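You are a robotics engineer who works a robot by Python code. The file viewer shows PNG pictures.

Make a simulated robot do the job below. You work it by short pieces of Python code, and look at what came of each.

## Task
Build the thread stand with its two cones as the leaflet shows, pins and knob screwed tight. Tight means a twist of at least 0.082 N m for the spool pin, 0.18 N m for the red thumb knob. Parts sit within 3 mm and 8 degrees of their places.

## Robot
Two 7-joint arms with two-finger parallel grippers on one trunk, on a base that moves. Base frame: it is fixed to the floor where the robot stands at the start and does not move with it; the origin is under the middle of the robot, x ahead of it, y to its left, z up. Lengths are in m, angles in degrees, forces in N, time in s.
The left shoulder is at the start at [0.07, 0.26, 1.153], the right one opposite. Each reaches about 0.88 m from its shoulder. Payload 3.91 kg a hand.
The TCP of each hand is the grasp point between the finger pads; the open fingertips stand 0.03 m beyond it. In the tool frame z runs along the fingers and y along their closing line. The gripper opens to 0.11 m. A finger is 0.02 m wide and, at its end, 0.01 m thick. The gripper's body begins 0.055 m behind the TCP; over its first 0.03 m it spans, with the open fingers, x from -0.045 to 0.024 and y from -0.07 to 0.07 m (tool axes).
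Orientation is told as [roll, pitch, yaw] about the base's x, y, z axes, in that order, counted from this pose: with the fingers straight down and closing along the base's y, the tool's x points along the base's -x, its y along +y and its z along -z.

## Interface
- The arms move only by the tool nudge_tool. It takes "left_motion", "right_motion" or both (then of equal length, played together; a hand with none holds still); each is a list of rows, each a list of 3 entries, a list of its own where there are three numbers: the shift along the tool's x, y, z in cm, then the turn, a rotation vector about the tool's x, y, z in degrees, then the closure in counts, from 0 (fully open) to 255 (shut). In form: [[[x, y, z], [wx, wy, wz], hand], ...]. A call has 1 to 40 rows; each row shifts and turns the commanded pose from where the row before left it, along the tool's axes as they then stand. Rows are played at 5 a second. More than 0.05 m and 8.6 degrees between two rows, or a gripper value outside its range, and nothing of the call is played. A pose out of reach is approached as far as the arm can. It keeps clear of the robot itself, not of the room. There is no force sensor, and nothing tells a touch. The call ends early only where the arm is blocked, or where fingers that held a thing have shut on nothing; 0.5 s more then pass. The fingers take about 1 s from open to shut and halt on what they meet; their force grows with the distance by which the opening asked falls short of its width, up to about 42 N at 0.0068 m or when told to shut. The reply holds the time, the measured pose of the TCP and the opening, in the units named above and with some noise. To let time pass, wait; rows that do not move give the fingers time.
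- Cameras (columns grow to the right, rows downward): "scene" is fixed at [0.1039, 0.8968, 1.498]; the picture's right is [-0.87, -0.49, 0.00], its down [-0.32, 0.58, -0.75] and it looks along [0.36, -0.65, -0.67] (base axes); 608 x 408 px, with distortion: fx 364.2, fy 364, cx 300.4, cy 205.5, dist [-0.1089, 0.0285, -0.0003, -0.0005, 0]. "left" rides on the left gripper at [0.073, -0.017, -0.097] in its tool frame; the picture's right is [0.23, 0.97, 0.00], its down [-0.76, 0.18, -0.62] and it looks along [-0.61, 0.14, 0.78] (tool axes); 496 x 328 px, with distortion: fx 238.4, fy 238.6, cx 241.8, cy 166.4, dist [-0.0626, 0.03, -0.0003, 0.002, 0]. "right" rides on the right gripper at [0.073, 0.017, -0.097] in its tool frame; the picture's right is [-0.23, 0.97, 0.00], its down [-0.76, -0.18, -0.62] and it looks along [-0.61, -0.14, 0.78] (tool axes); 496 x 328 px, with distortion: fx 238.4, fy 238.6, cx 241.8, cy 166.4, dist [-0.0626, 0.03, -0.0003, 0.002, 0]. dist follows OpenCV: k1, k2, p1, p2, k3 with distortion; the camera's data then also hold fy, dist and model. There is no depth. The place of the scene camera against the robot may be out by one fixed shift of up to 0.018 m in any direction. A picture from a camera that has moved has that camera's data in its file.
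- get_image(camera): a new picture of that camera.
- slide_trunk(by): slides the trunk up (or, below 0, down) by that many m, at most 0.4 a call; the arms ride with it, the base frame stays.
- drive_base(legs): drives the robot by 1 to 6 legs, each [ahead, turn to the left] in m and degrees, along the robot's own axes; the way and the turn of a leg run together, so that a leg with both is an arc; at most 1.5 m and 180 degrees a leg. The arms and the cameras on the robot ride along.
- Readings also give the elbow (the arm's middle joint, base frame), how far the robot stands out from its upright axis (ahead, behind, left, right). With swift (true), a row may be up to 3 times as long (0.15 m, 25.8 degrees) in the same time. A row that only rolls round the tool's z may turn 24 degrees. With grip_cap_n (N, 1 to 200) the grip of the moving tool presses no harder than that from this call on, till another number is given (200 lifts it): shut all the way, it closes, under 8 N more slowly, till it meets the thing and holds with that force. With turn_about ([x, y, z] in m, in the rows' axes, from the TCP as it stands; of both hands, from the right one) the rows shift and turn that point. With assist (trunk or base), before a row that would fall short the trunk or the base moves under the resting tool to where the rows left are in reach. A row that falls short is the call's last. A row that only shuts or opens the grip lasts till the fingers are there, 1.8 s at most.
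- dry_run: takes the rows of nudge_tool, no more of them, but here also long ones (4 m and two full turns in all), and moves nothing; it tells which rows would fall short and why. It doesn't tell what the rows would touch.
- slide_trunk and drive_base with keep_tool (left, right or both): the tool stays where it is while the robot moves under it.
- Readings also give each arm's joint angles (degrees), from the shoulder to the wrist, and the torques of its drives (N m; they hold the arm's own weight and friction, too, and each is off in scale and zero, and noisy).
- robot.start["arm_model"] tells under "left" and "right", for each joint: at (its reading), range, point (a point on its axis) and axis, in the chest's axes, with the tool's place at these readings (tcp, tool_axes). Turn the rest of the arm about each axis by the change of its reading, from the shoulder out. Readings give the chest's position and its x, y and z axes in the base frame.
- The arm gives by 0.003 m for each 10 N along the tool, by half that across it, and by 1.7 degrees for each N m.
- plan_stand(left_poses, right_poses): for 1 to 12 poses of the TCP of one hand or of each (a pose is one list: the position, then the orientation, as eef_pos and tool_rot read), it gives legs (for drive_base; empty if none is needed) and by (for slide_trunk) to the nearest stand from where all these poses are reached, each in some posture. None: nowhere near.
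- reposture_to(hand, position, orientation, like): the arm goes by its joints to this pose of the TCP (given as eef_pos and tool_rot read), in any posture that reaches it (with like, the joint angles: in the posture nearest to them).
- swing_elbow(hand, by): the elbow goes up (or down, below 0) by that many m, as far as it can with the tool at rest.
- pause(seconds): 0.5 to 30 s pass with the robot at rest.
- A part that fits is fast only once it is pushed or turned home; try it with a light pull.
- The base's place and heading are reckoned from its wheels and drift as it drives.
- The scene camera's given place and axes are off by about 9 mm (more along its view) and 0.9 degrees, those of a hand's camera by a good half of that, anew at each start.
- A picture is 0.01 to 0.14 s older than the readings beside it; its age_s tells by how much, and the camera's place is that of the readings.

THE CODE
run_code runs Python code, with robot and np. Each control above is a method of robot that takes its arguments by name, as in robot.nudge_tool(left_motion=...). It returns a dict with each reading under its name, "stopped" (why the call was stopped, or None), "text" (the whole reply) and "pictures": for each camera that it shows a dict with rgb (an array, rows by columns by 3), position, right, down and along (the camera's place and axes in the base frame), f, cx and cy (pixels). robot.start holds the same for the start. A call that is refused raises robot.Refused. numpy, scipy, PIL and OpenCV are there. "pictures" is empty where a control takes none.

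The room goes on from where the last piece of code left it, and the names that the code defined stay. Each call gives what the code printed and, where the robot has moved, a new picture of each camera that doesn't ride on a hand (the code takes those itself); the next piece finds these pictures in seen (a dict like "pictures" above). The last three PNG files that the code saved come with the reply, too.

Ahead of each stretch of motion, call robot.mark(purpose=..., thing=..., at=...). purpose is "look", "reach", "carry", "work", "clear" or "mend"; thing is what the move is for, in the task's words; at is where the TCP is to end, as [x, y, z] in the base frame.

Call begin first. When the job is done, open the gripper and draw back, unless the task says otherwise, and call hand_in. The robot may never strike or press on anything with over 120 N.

Request:
begin()

```text
The code runs in /workdir/runs/start0.
t: 0.0
left_eef_pos: [0.5316, 0.3433, 1.1143]
left_tool_rot: [0.0, -0.1, 0.0]
left_gripper_width: 0.1102
left_joint angles: [135.0, 34.9, -125.0, 91.6, -83.6, 35.3, 137.3]
left_joint torques: [23.02, -4.67, 7.33, -4.43, -0.12, -0.08, 0.05]
left_elbow: [0.3127, 0.455, 1.3689]
right_eef_pos: [0.3727, -0.1031, 1.0968]
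right_tool_rot: [-0.1, -0.1, 0.0]
right_gripper_width: 0.1102
right_joint angles: [122.5, 18.1, -83.7, 126.0, -83.6, 34.5, -158.4]
right_joint torques: [18.49, 1.15, 7.74, -3.92, 0.26, 0.01, 0.0]
right_elbow: [0.3812, -0.3513, 1.3553]
trunk travel left (down, up): [-0.663, 0.277]
robot x, y, heading: [0.003, 0.0022, 0.0]
stands out: [0.585, 0.284, 0.539, 0.415]
chest position: [0.0007, -0.0001, 1.1527]
chest axes: [[1.0, 0.0, -0.0002], [0.0, 1.0, -0.0001], [0.0002, 0.0001, 1.0]]
at 0 s; pictures: scene
```

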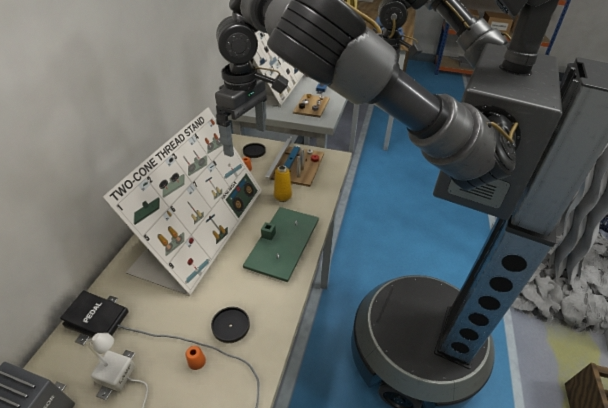

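```python
from PIL import Image
import cv2
print(robot.start.keys())
print(robot.start['arm_model'])
P={}
for c in ['scene','left','right']:
    r=robot.get_image(camera=c)
    P[c]=r['pictures'][c]
    print(c,{k:v for k,v in P[c].items() if k!='rgb'})
    im=Image.fromarray(P[c]['rgb']); im=im.resize((im.width*3,im.height*3),Image.LANCZOS); im.save(c+'.png')
print(r['text'])
```

```text
dict_keys(['stopped', 'text', 't', 'left_eef_pos', 'left_tool_rot', 'left_gripper_width', 'left_joint angles', 'left_joint torques', 'left_elbow', 'right_eef_pos', 'right_tool_rot', 'right_gripper_width', 'right_joint angles', 'right_joint torques', 'right_elbow', 'trunk travel left (down, up)', 'robot x, y, heading', 'stands out', 'chest position', 'chest axes', 'pictures', 'arm_model'])
{'left': {'at': [134.98, 34.89, -124.99, 91.55, -83.65, 35.3, 137.31], 'range': [[-66.0, 170.0], [-23.0, 147.0], [-147.0, 147.0], [2.0, 144.0], [-84.0, 84.0], [-115.0, 115.0], [-172.0, 172.0]], 'point': [[0.0698, 0.1877, 0.0001], [0.0698, 0.26, 0.0001], [0.1357, 0.325, 0.0659], [0.3122, 0.4556, 0.2173], [0.498, 0.3133, 0.2143], [0.531, 0.3437, 0.151], [0.531, 0.3437, 0.096]], 'axis': [[0.0, -1.0, -0.0001], [-0.707, -0.0001, 0.7072], [-0.5801, -0.572, -0.5799], [0.3472, 0.4704, -0.8113], [-0.5999, -0.5535, -0.5777], [-0.678, 0.7351, -0.0003], [0.0, 0.0004, 1.0]], 'slides': [False, False, False, False, False, False, False], 'tcp': [0.531, 0.3436, -0.039], 'tool_axes': [[-1.0, 0.0, 0.0], [0.0, 1.0, -0.0004], [0.0, -0.0004, -1.0]]}, 'right': {'at': [122.54, 18.09, -83.68, 125.96, -83.65, 34.46, -158.39], 'range': [[-66.0, 170.0], [-23.0, 147.0], [-147.0, 147.0], [2.0, 144.0], [-84.0, 84.0], [-115.0, 115.0], [-172.0, 172.0]], 'point': [[0.0698, -0.1879, 0.0001], [0.0698, -0.2603, 0.0001], [0.1608, -0.2955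, 0.0581], [0.3792, -0.3485, 0.2016], [0.3315, -0.1193, 0.1981], [0.3723, -0.1031, 0.1342], [0.3723, -0.103, 0.0792]], 'axis': [[0.0, -1.0, -0.0001], [0.538, 0.0001, -0.843], [0.8013, -0.3105, 0.5114], [-0.5635, -0.1048, 0.8194], [0.7665, 0.3035, 0.566], [-0.3685, 0.9296, 0.0005], [0.0, 0.0005, -1.0]], 'slides': [False, False, False, False, False, False, False], 'tcp': [0.3723, -0.103, -0.0558], 'tool_axes': [[-1.0, -0.0002, 0.0], [-0.0002, 1.0, 0.0005], [0.0, 0.0005, -1.0]]}}
scene {'position': array([0.1039, 0.8968, 1.498 ]), 'right': array([-0.8731, -0.4875,  0.    ]), 'down': array([-0.3249,  0.5819, -0.7456]), 'along': array([ 0.3634, -0.651 , -0.6664]), 'f': 364.2, 'cx': 300.4, 'cy': 205.5, 'fy': 364.0, 'dist': array([-0.1089,  0.0285, -0.0003, -0.0005,  0.    ]), 'model': 'radial', 'age_s': 0.094}
left {'position': array([0.4585, 0.3278, 1.2085]), 'right': array([-2.265e-01,  9.740e-01, -2.000e-04]), 'down': array([0.761 , 0.1772, 0.6241]), 'along': array([ 0.608 ,  0.1412, -0.7813]), 'f': 238.4, 'cx': 241.8, 'cy': 166.4, 'fy': 238.6, 'dist': array([-0.0626,  0.03  , -0.0003,  0.002 ,  0.    ]), 'model': 'radial', 'age_s': 0.087}
right {'position': array([ 0.2995, -0.0851,  1.1943]), 'right': array([ 2.275e-01,  9.738e-01, -6.000e-04]), 'down': array([ 0.7613, -0.1774,  0.6236]), 'along': array([ 0.6072, -0.1424, -0.7817]), 'f': 238.4, 'cx': 241.8, 'cy': 166.4, 'fy': 238.6, 'dist': array([-0.0626,  0.03  , -0.0003,  0.002 ,  0.    ]), 'model': 'radial', 'age_s': 0.091}
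taken
at 0 s; pictures: scene.png, left.png, right.png
```

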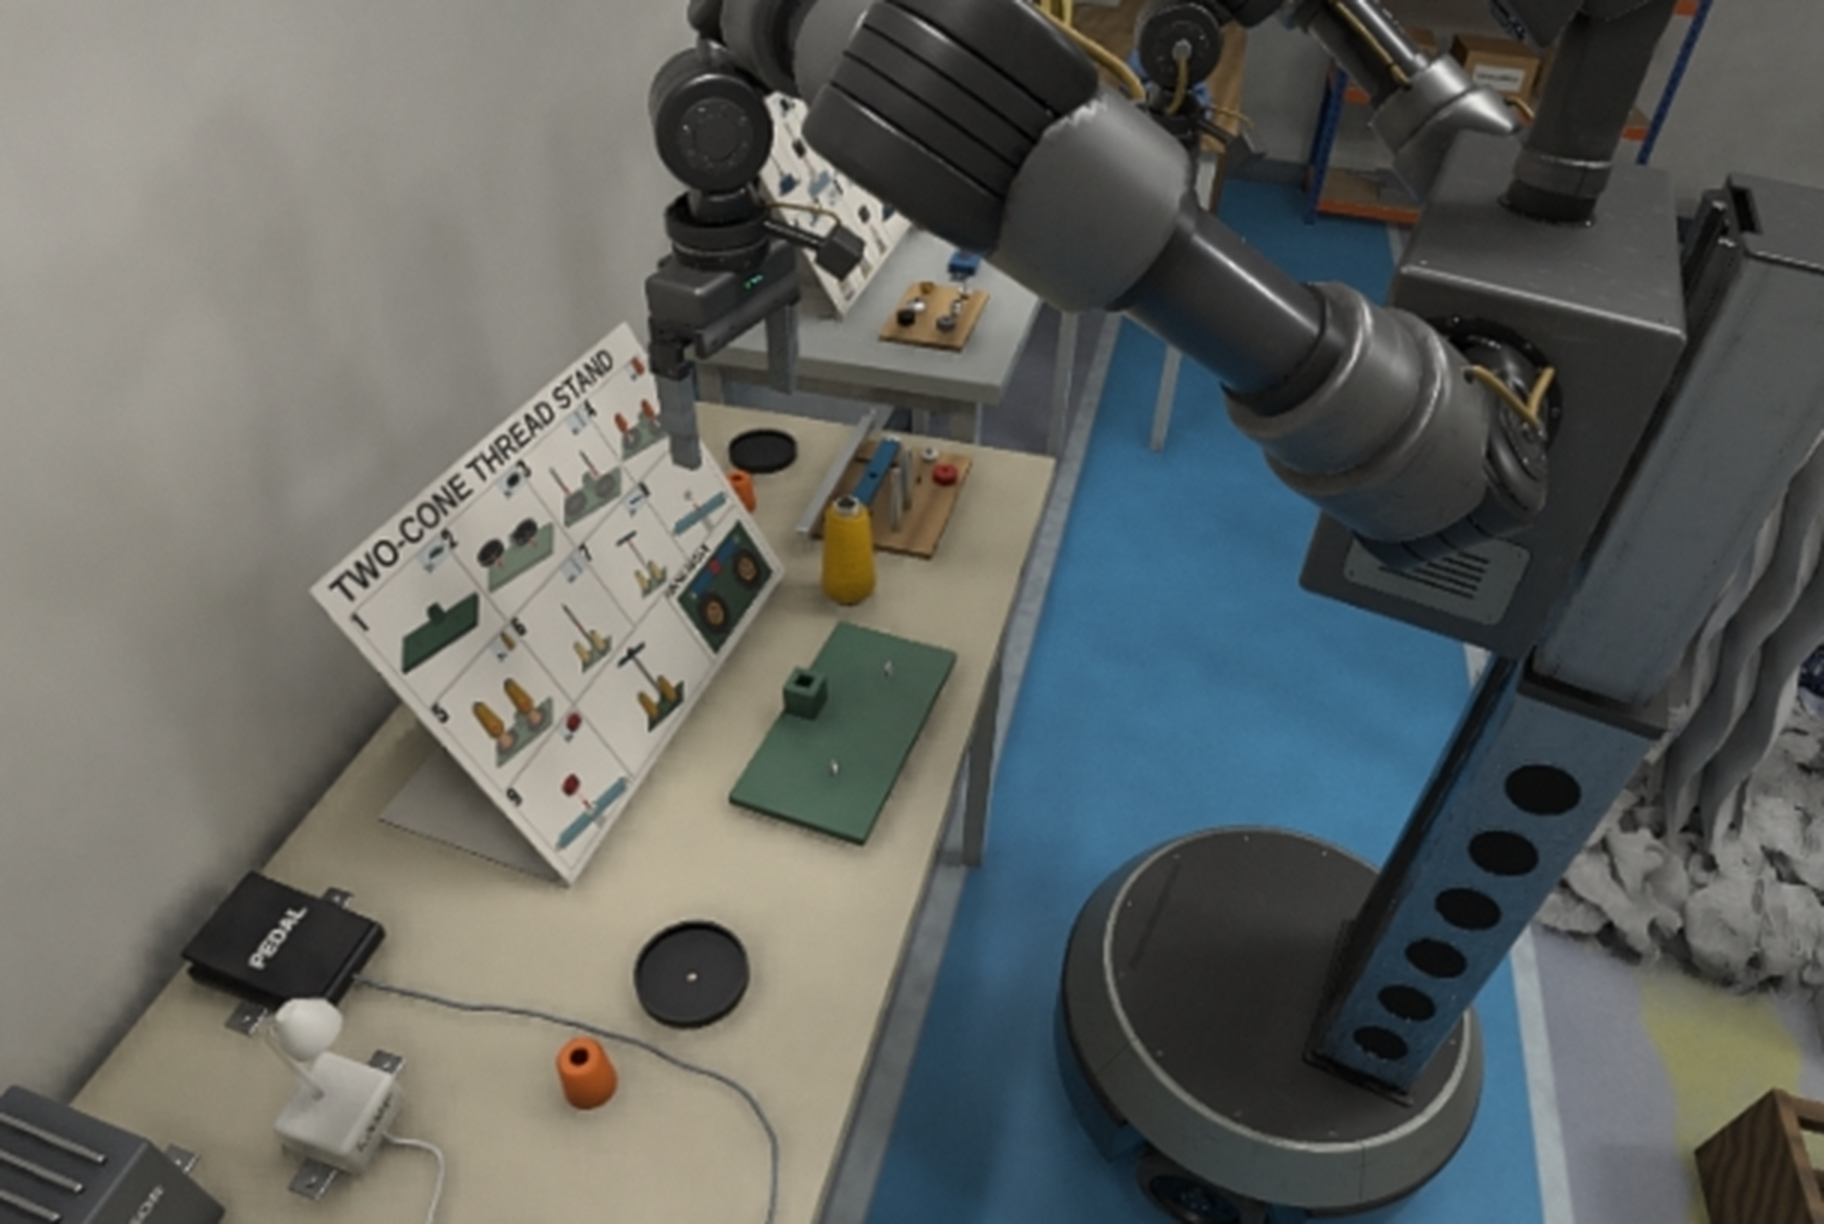

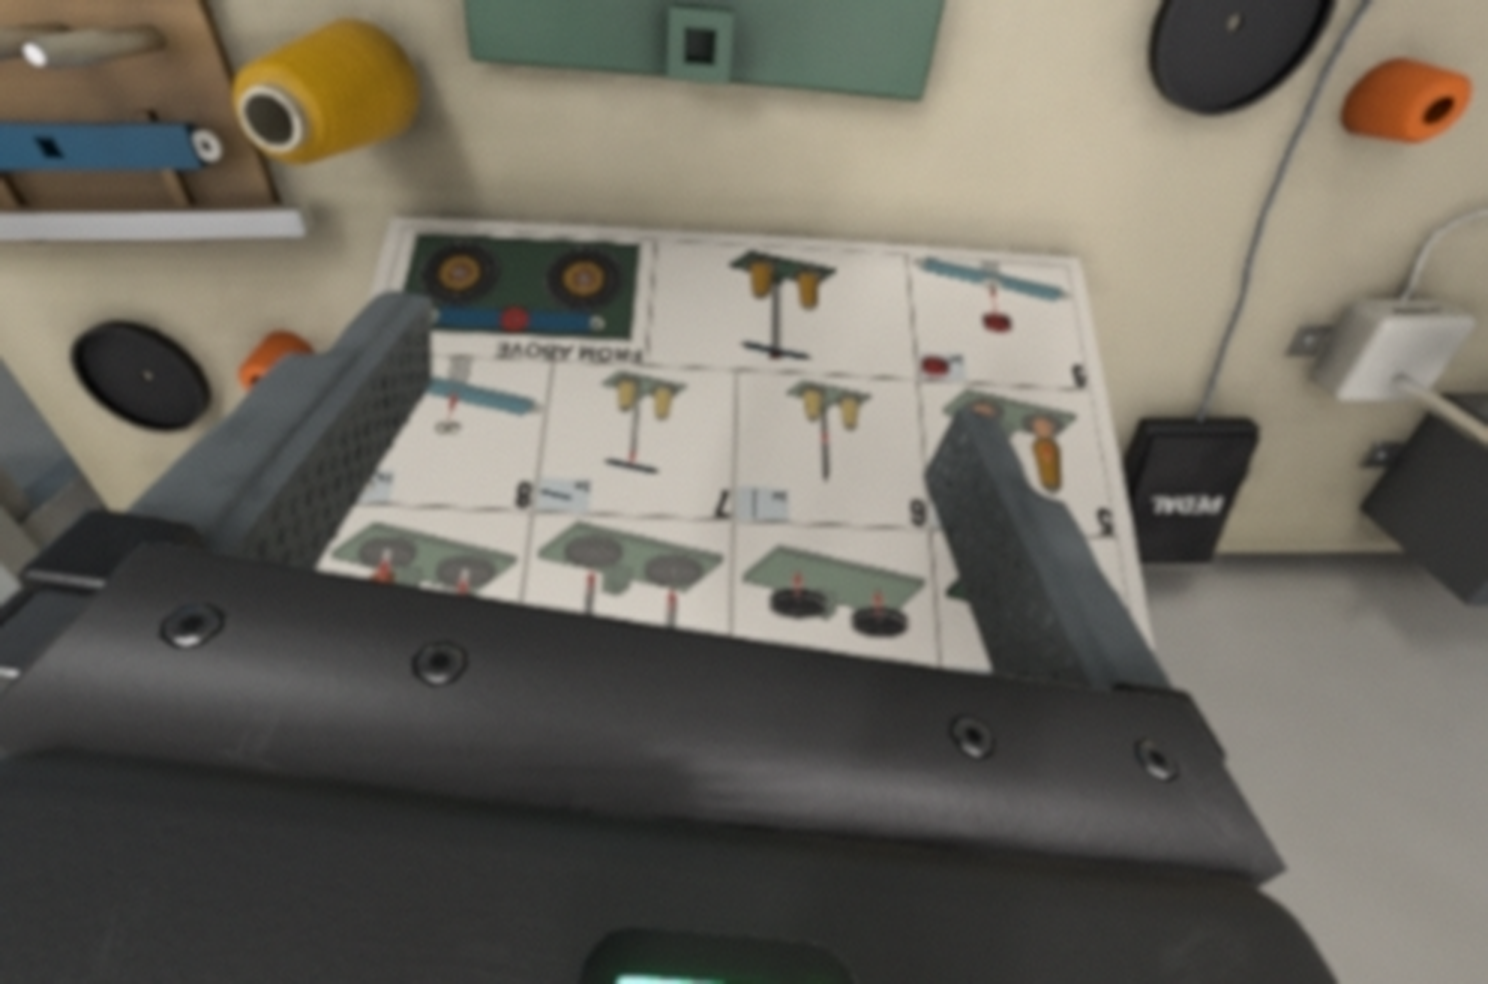

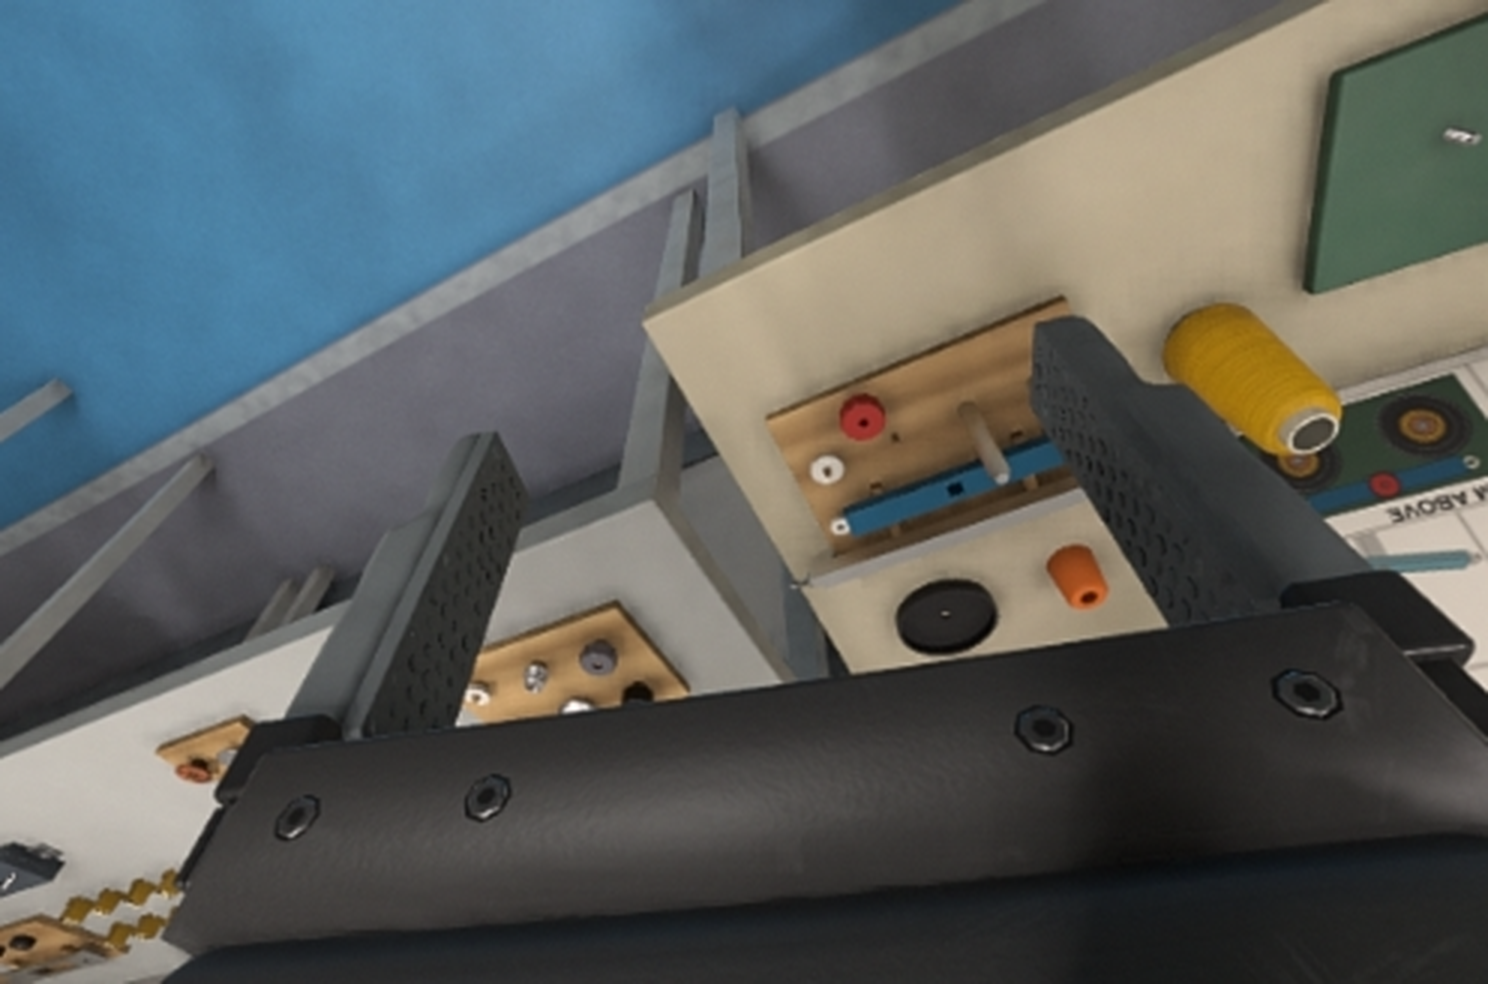

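```python
def grab(c,n=4):
    ims=[];pos=[];ax=[]
    for i in range(n):
        p=robot.get_image(camera=c)['pictures'][c]
        ims.append(p['rgb'].astype(np.float32)); pos.append(p['position']); ax.append([p['right'],p['down'],p['along']])
    q=dict(p); q['rgb']=np.clip(np.mean(ims,0),0,255).astype(np.uint8); q['rgbf']=np.mean(ims,0)
    q['position']=np.mean(pos,0); A=np.mean(ax,0)
    U,S,Vt=np.linalg.svd(A); A=U@Vt
    q['right'],q['down'],q['along']=A
    return q
def Km(p): return np.array([[p['f'],0,p['cx']],[0,p['fy'],p['cy']],[0,0,1.]])
def Rm(p): return np.array([p['right'],p['down'],p['along']])
def ray(p,uv):
    uv=np.array(uv,float).reshape(-1,1,2)
    n=cv2.undistortPointsIter(uv,Km(p),np.array(p['dist']),None,None,(3,50,1e-9)).reshape(-1,2)
    d=np.c_[n,np.ones(len(n))]@Rm(p)
    return d/np.linalg.norm(d,axis=1,keepdims=True)
def onz(p,uv,z):
    d=ray(p,uv); o=np.array(p['position']); t=(z-o[2])/d[:,2]
    return (o+d*t[:,None]).squeeze()
def proj(p,X):
    X=np.array(X,float).reshape(-1,3); Xc=(X-p['position'])@Rm(p).T
    uv,_=cv2.projectPoints(Xc,np.zeros(3),np.zeros(3),Km(p),np.array(p['dist']))
    return uv.reshape(-1,2).squeeze()
def tri(*obs):
    A=np.zeros((3,3));b=np.zeros(3)
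    for p,uv in obs:
        d=ray(p,uv)[0];M=np.eye(3)-np.outer(d,d);A+=M;b+=M@p['position']
    X=np.linalg.solve(A,b)
    return X,[np.round(proj(p,X)-np.array(uv),1) for p,uv in obs]
def crop(p,box,s,name,grid=False):
    x0,y0,x1,y1=box
    im=Image.fromarray(p['rgb']).crop(box).resize(((x1-x0)*s,(y1-y0)*s),Image.BICUBIC)
    if grid:
        from PIL import ImageDraw
        d=ImageDraw.Draw(im)
        for x in range((x0+grid-1)//grid*grid,x1,grid):
            X=(x-x0+.5)*s; d.line([X,0,X,8],fill=(255,0,255)); d.text((X+2,8),str(x),fill=(255,0,255))
            for y in range((y0+grid-1)//grid*grid,y1,grid):
                Y=(y-y0+.5)*s; d.point([(X,Y),(X+1,Y),(X,Y+1),(X-1,Y),(X,Y-1)],fill=(255,0,255))
        for y in range((y0+grid-1)//grid*grid,y1,grid):
            Y=(y-y0+.5)*s; d.line([0,Y,8,Y],fill=(255,0,255)); d.text((10,Y-4),str(y),fill=(255,0,255))
    im.save(name)
np.set_printoptions(precision=4,suppress=True)
S0=grab('scene',12);L0=grab('left',8);R0=grab('right',8)
src=np.float32([[311,590],[626,322],[786,566],[569,884]])/3-1/3
H=cv2.getPerspectiveTransform(src,np.float32([[0,0],[1500,0],[1500,1150],[0,1150]]))
w=cv2.warpPerspective(S0['rgb'],H,(1500,1150),flags=cv2.INTER_LANCZOS4)
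Image.fromarray(w).save('a.png')
im=Image.fromarray(L0['rgb']).crop((90,55,400,235)).rotate(180); im.resize((im.width*5,im.height*5),Image.LANCZOS).save('b.png')
crop(S0,(230,120,360,290),8,'c.png',10)
```

```text
at 0 s; pictures: a.png, b.png, c.png
```

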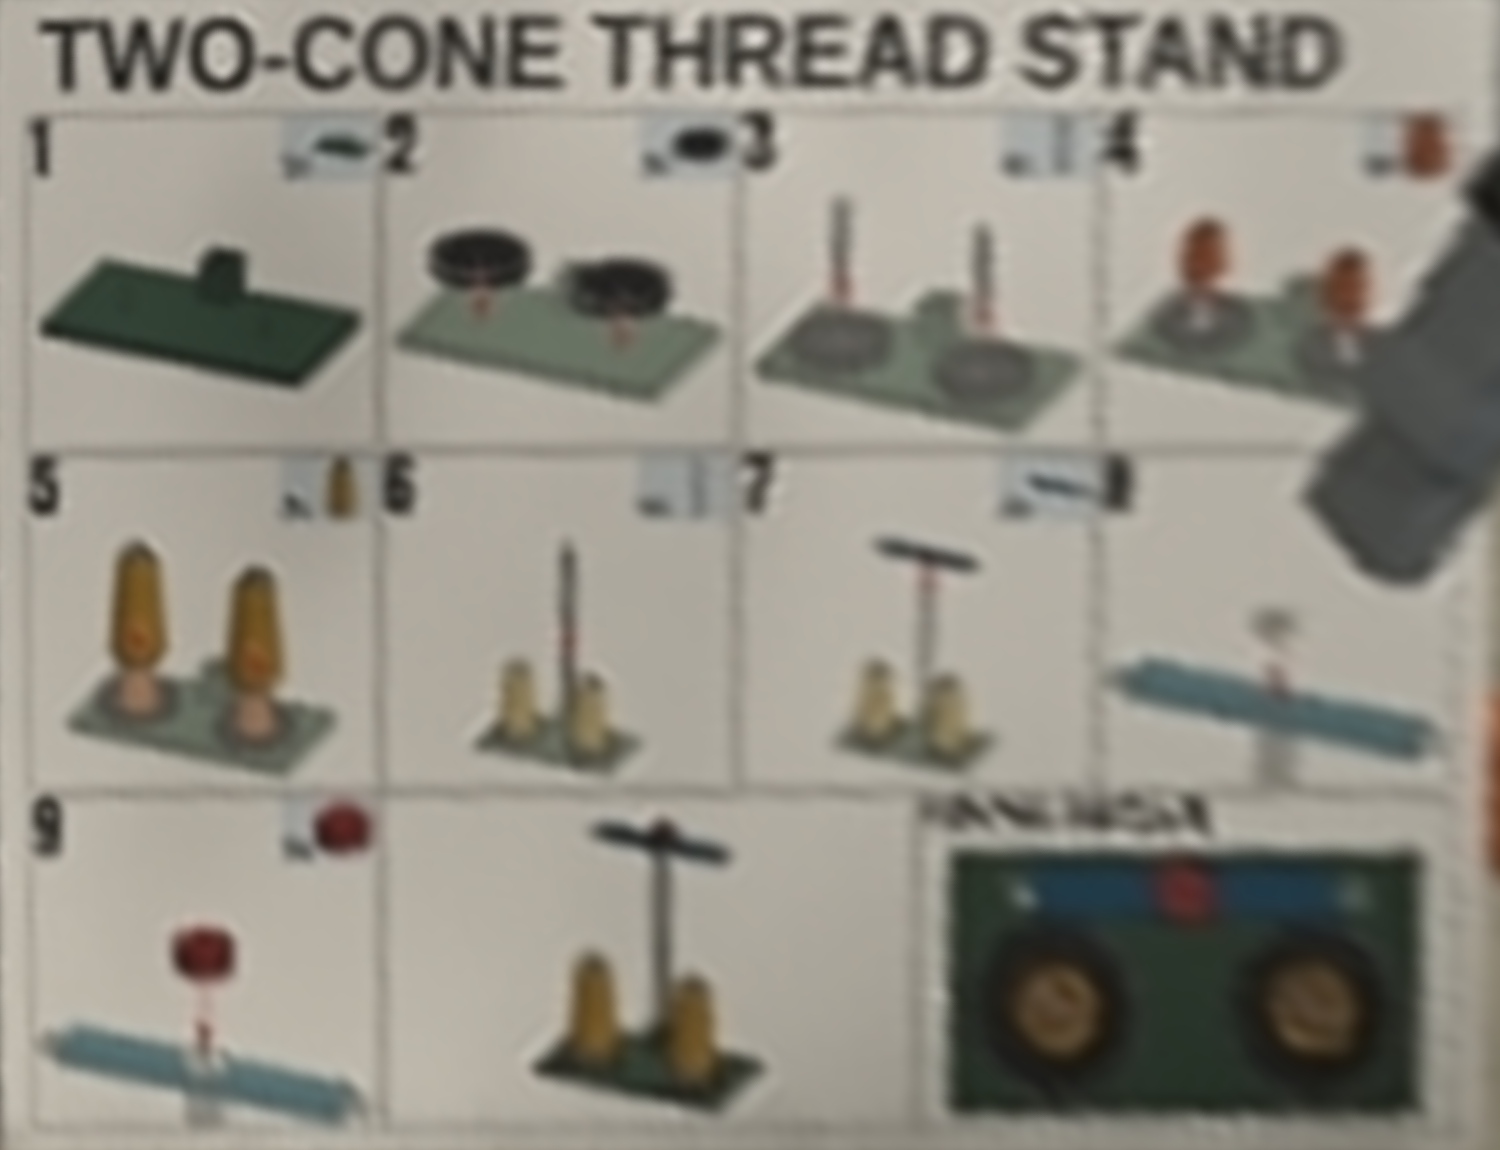

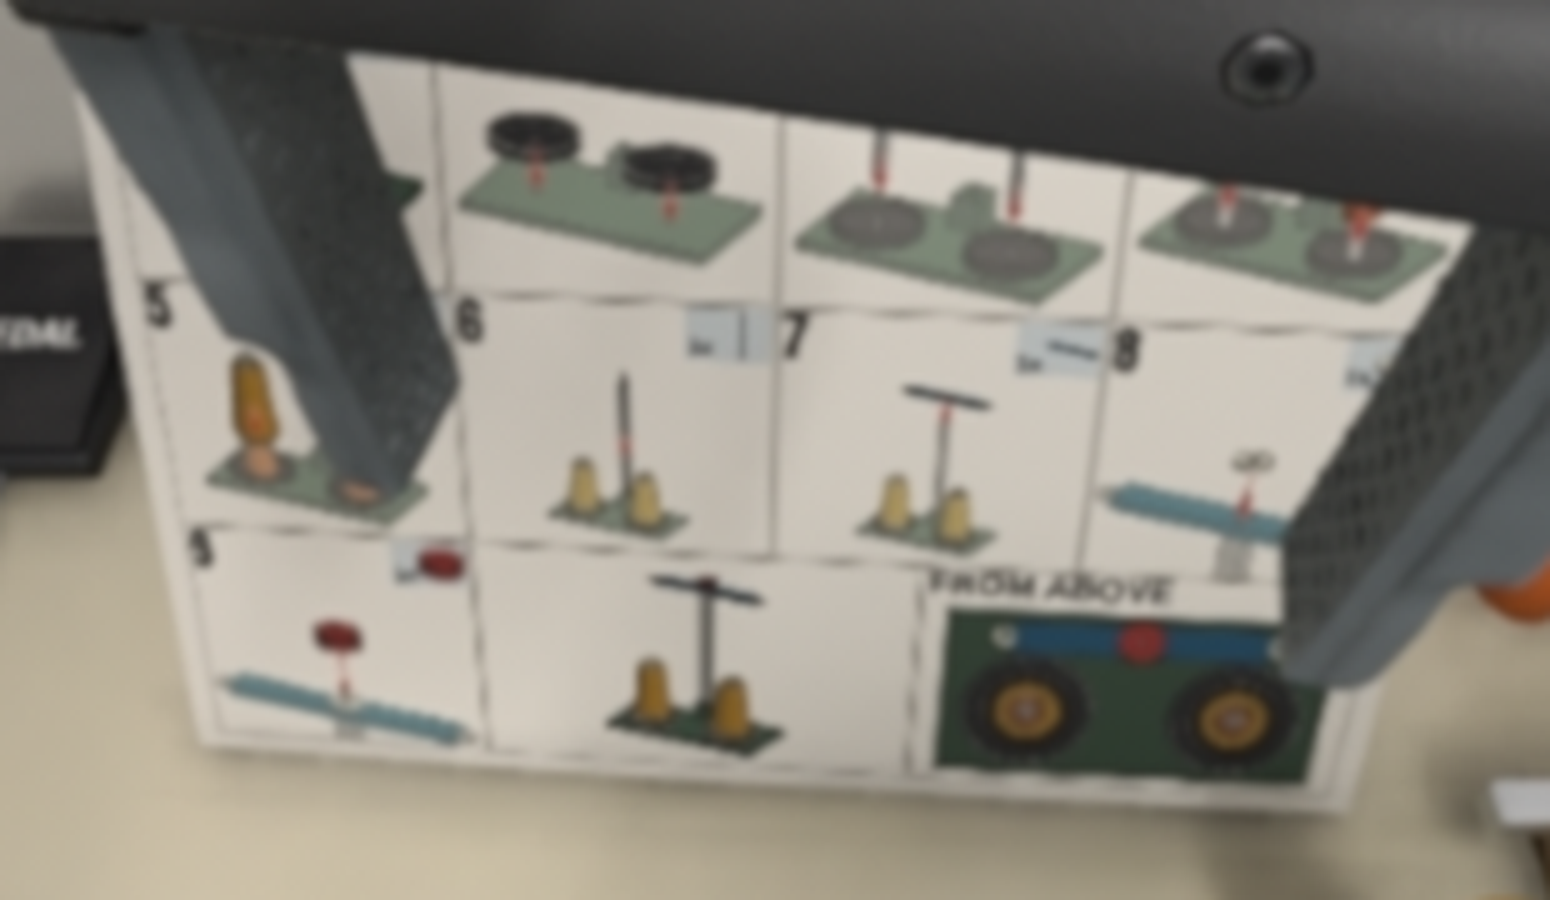

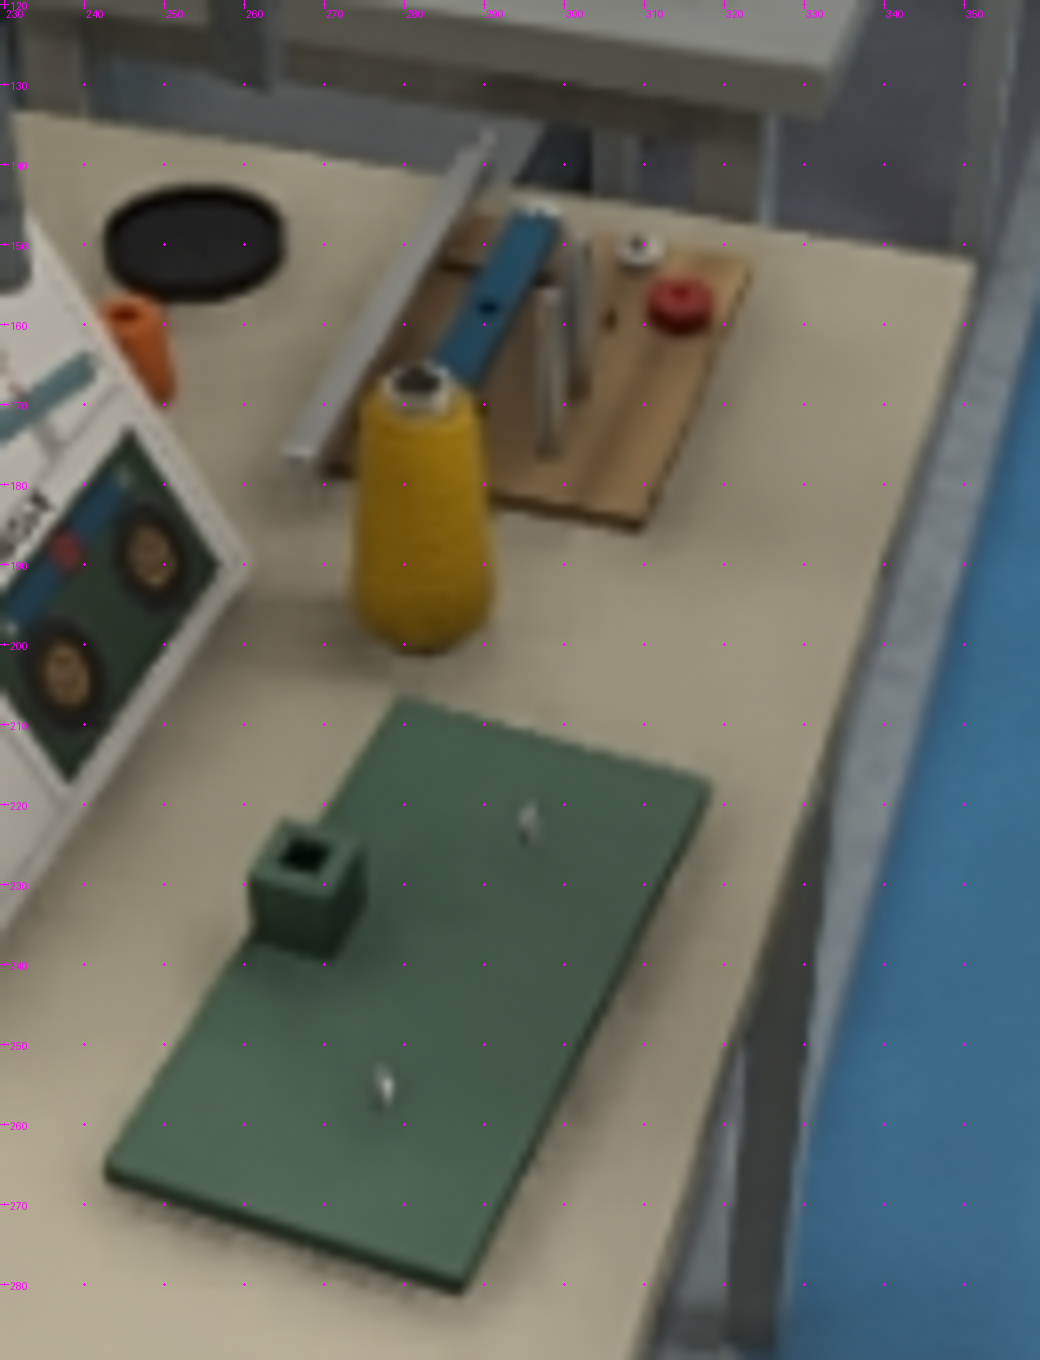

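```python
crop(R0,(240,0,496,230),6,'a.png',10)
crop(L0,(0,0,250,160),6,'b.png',10)
crop(L0,(250,0,496,200),6,'c.png',10)
```

```text
at 0 s; pictures: a.png, b.png, c.png
```

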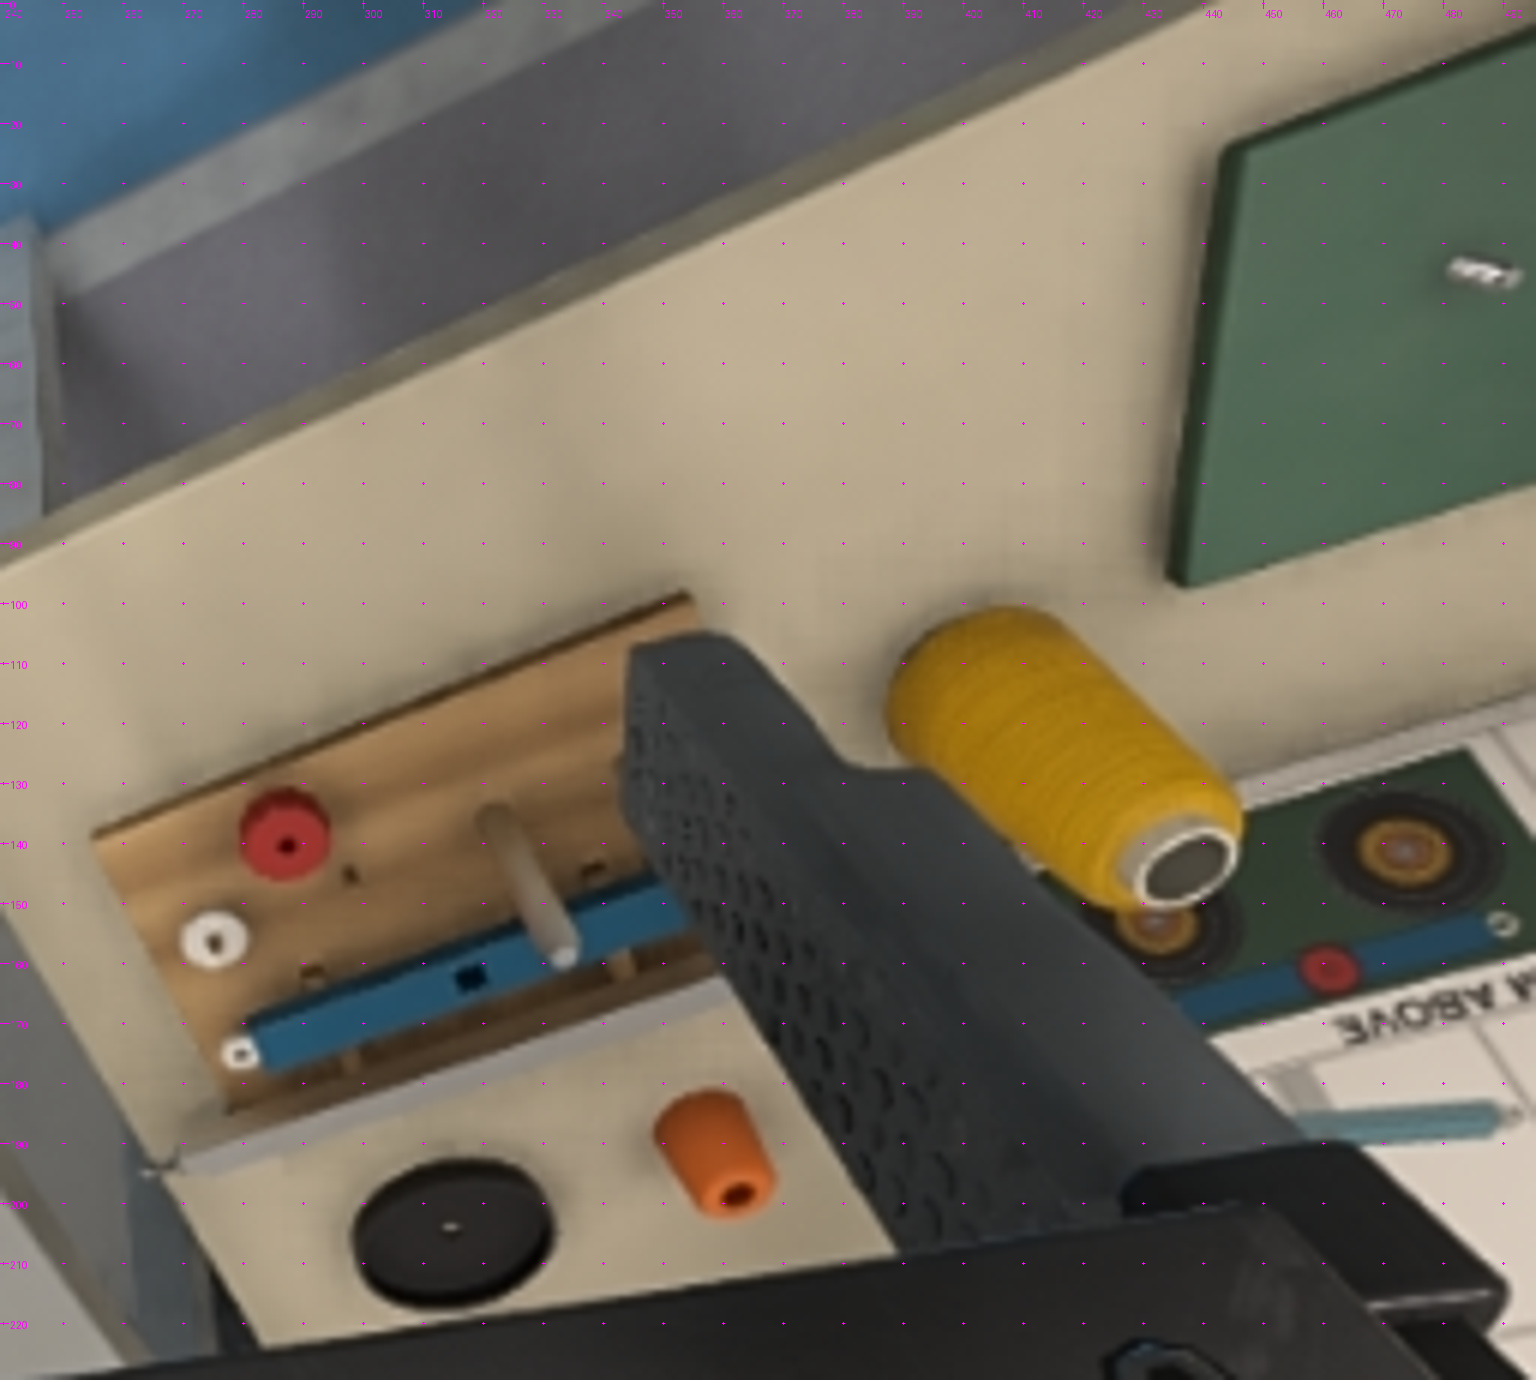

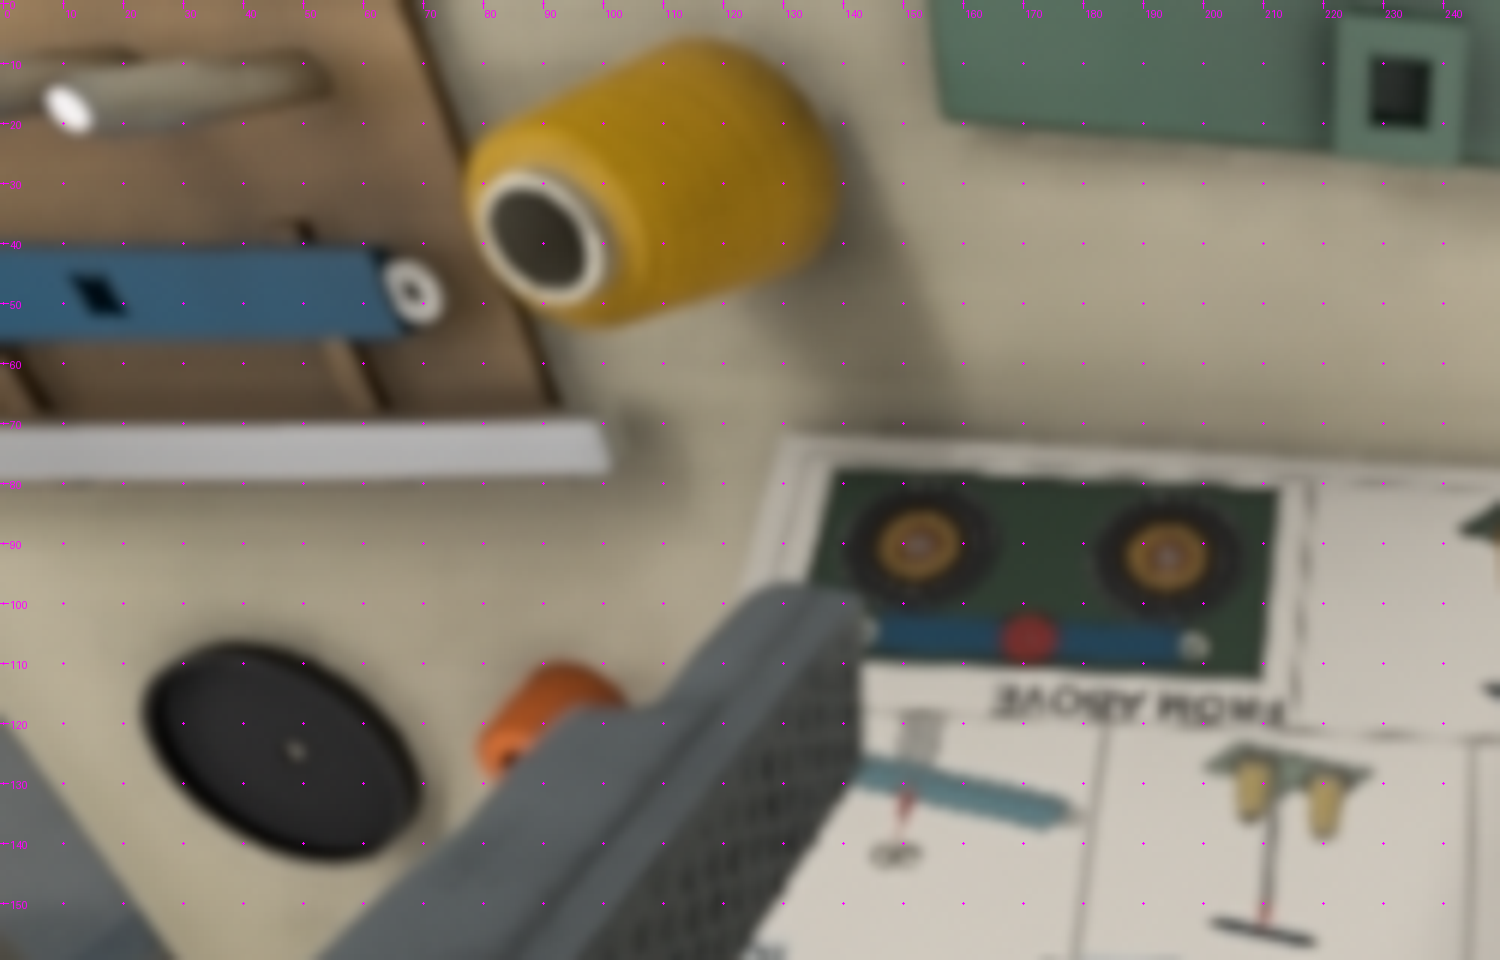

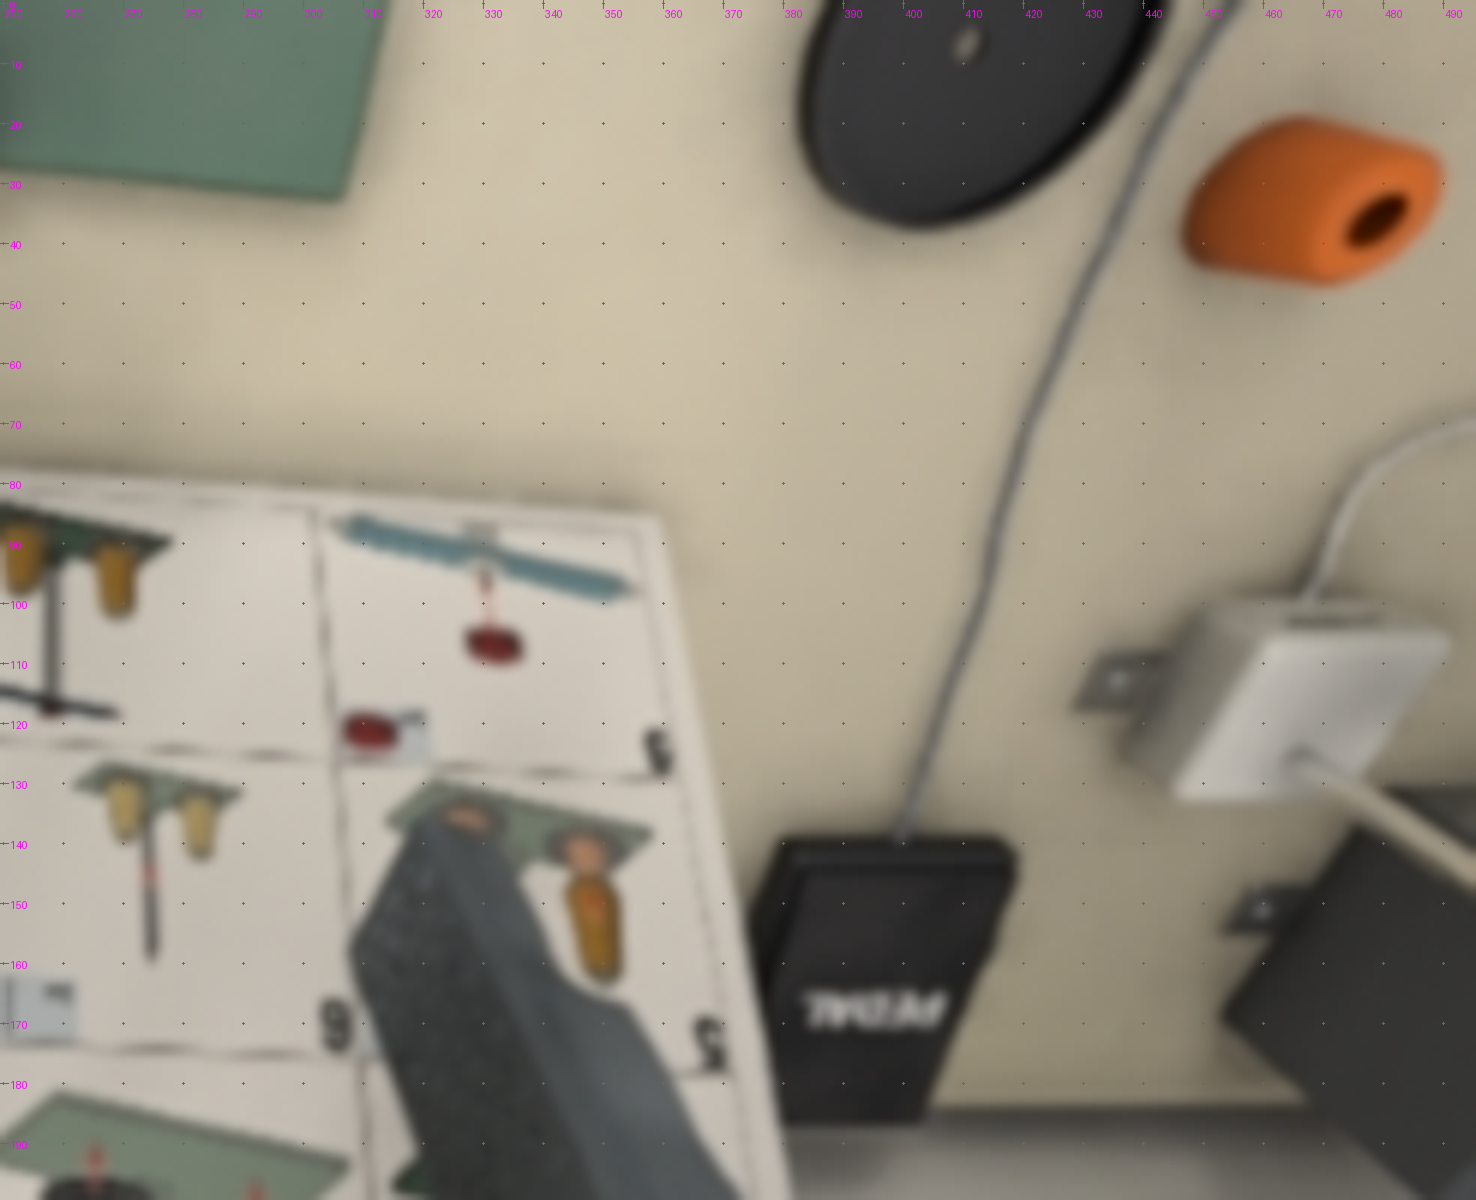

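```python
F={
'cone_top':[(S0,(281.5,167.3)),(L0,(89.5,39)),(R0,(436.8,143.7))],
'dishR_hole':[(L0,(48.7,124.4)),(R0,(314.7,204))],
'holderR_top':[(S0,(245,158.6)),(L0,(84.7,126)),(R0,(362.3,198.5))],
'arm_hole':[(S0,(290.4,158)),(L0,(15.7,48.6)),(R0,(318,162.4))],
'base_farR':[(S0,(279.4,206.3)),(L0,(156.7,19.3)),(R0,(437.3,97.3))],
'base_nearR':[(S0,(318.5,216.8)),(R0,(447,24.6))],
'base_farL':[(S0,(242.6,264.7)),(L0,(306.5,33))],
'socket':[(S0,(267.5,226.3)),(L0,(233,15))],
'dishL_hole':[(S0,(230.3,325.2)),(L0,(410.5,7))],
'holderL_top':[(S0,(193,351.7)),(L0,(479,36.3))],
'studR_top':[(S0,(295.5,220.3)),(R0,(491.5,45.5))],
'pinA_top':[(S0,(297.8,155.5)),(L0,(11,17.6))],
'pinB_top':[(S0,(302,149.5)),(R0,(333.5,158.7))],
'knob':[(S0,(314.5,156.2)),(R0,(287.4,140.4))],
'washer':[(S0,(309.2,150.2)),(R0,(275.2,156.3))],
'mast_end':[(S0,(267,175.7)),(L0,(100,73.6))],
'mast_tip':[(S0,(290.6,136.3)),(R0,(263.5,195))],
'leaf_BR':[(S0,(261,188.5)),(L0,(130,72))],
'leaf_BL':[(S0,(189.5,294)),(L0,(359,85.3))],
'table_corner':[(S0,(351.3,152.3)),(R0,(214.5,107))],
}
for k,o in F.items(): print(k,*tri(*o))
for k,o in F.items():
    if len(o)==3: print(k,*tri(*o[1:]))
```

```text
cone_top [0.5628 0.1661 0.8844] [array([ 3.5, -2.2]), array([10.1,  8. ]), array([-1.5, -1. ])]
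dishR_hole [ 0.772  -0.0079  0.7869] [array([-0.6,  0.9]), array([ 0.1, -0.9])]
holderR_top [0.7506 0.0942 0.8092] [array([ 3.7, -1.9]), array([7.7, 5.6]), array([-1.5, -1.5])]
arm_hole [0.631  0.0009 0.7969] [array([ 3.1, -2.2]), array([10.6,  6.7]), array([-0.5, -1.1])]
base_farR [0.5408 0.2205 0.784 ] [array([ 3.4, -1.9]), array([7.2, 6.5]), array([-2.1, -0.2])]
base_nearR [0.4247 0.2113 0.7781] [array([0.8, 0.4]), array([0. , 1.8])]
base_farL [0.5101 0.452  0.7696] [array([3.7, 0.6]), array([0.8, 6.1])]
socket [0.5099 0.3295 0.8028] [array([3.9, 0.1]), array([2.4, 7.8])]
dishL_hole [0.4371 0.6024 0.761 ] [array([4.3, 0.6]), array([-0.3,  6.9])]
holderL_top [0.4483 0.7059 0.8015] [array([4.1, 1. ]), array([-0.9,  6. ])]
studR_top [0.4658 0.2726 0.7966] [array([0.7, 0.5]), array([0. , 1.5])]
pinA_top [0.5687 0.0571 0.8574] [array([ 3.7, -1.5]), array([12.3,  9.4])]
pinB_top [0.5887 0.0189 0.8469] [array([-0.2, -0.2]), array([-0.1, -0.5])]
knob [ 0.5775 -0.0541  0.7798] [array([0.2, 0.2]), array([0.1, 0.5])]
washer [ 0.6148 -0.0843  0.7757] [array([0.1, 0.2]), array([0.1, 0.4])]
mast_end [0.6542 0.1123 0.7762] [array([3.4, 0.2]), array([3.6, 6.1])]
mast_tip [ 0.7193 -0.1288  0.7807] [array([-0.1, -0.2]), array([-0. , -0.3])]
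leaf_BR [0.6477 0.1591 0.7572] [array([3.6, 0.4]), array([3. , 6.1])]
leaf_BL [0.5714 0.5869 0.7625] [array([3.9, 1.3]), array([0.2, 5.3])]
table_corner [ 0.4887 -0.1851  0.7483] [array([0.7, 0.5]), array([0.5, 1.6])]
cone_top [0.554  0.1598 0.8956] [array([-0.6,  1.2]), array([ 0.3, -1. ])]
holderR_top [0.7319 0.0898 0.8266] [array([-0.8,  1.3]), array([ 0.1, -1.3])]
arm_hole [ 0.6195 -0.0012  0.812 ] [array([-0.5,  0.9]), array([ 0.1, -0.8])]
base_farR [0.5322 0.213  0.7992] [array([-0.2,  0.5]), array([ 0.2, -0.5])]
at 0 s; pictures: none, as the robot has not moved
```

```python
def topdown(p,z,xr=(0.2,1.1),yr=(-0.35,1.15),res=0.001,grid=0.1):
    xs=np.arange(xr[1],xr[0],-res); ys=np.arange(yr[1],yr[0],-res)
    Y,X=np.meshgrid(ys,xs); Pw=np.stack([X,Y,np.full_like(X,z)],-1).reshape(-1,3)
    Xc=(Pw-p['position'])@Rm(p).T
    x=Xc[:,0]/Xc[:,2];y=Xc[:,1]/Xc[:,2];r2=x*x+y*y;k1,k2,p1,p2,k3=p['dist']
    f=1+k1*r2+k2*r2*r2
    u=(x*f+2*p1*x*y+p2*(r2+2*x*x))*p['f']+p['cx'];v=(y*f+p1*(r2+2*y*y)+2*p2*x*y)*p['fy']+p['cy']
    u[Xc[:,2]<0.01]=-10
    im=cv2.remap(p['rgb'],u.reshape(X.shape).astype(np.float32),v.reshape(X.shape).astype(np.float32),cv2.INTER_CUBIC)
    if grid:
        for gx in np.arange(np.ceil(xr[0]/grid)*grid,xr[1],grid):
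            r=int(round((xr[1]-gx)/res)); cv2.putText(im,'%.3f'%gx,(0,r),0,0.4,(255,0,255))
            for gy in np.arange(np.ceil(yr[0]/grid)*grid,yr[1],grid):
                c=int(round((yr[1]-gy)/res)); cv2.circle(im,(c,r),1,(255,0,255),-1)
        for gy in np.arange(np.ceil(yr[0]/grid)*grid,yr[1],grid):
            c=int(round((yr[1]-gy)/res)); cv2.putText(im,'%.3f'%gy,(c,12),0,0.4,(255,0,255))
    return im
for n,p in zip('abc',[S0,L0,R0]): Image.fromarray(topdown(p,0.765)).save(n+'.png')
print(L0['position'],R0['position'],Rm(L0),Rm(R0))
r=robot.get_image(camera='left'); print(r.keys())
for i in range(5): print(robot.get_image(camera='left')['pictures']['left']['position'])
```

```text
[0.4585 0.3278 1.2085] [ 0.2995 -0.0851  1.1943] [[-0.2265  0.974  -0.0002]
 [ 0.761   0.1771  0.6241]
 [ 0.6079  0.1412 -0.7813]] [[ 0.2275  0.9738 -0.0006]
 [ 0.7613 -0.1774  0.6236]
 [ 0.6072 -0.1424 -0.7817]]
dict_keys(['stopped', 'text', 'taken', 'pictures'])
[0.4585 0.3278 1.2085]
[0.4585 0.3278 1.2085]
[0.4585 0.3278 1.2085]
[0.4585 0.3278 1.2085]
[0.4585 0.3278 1.2085]
at 0 s; pictures: a.png, b.png, c.png
```

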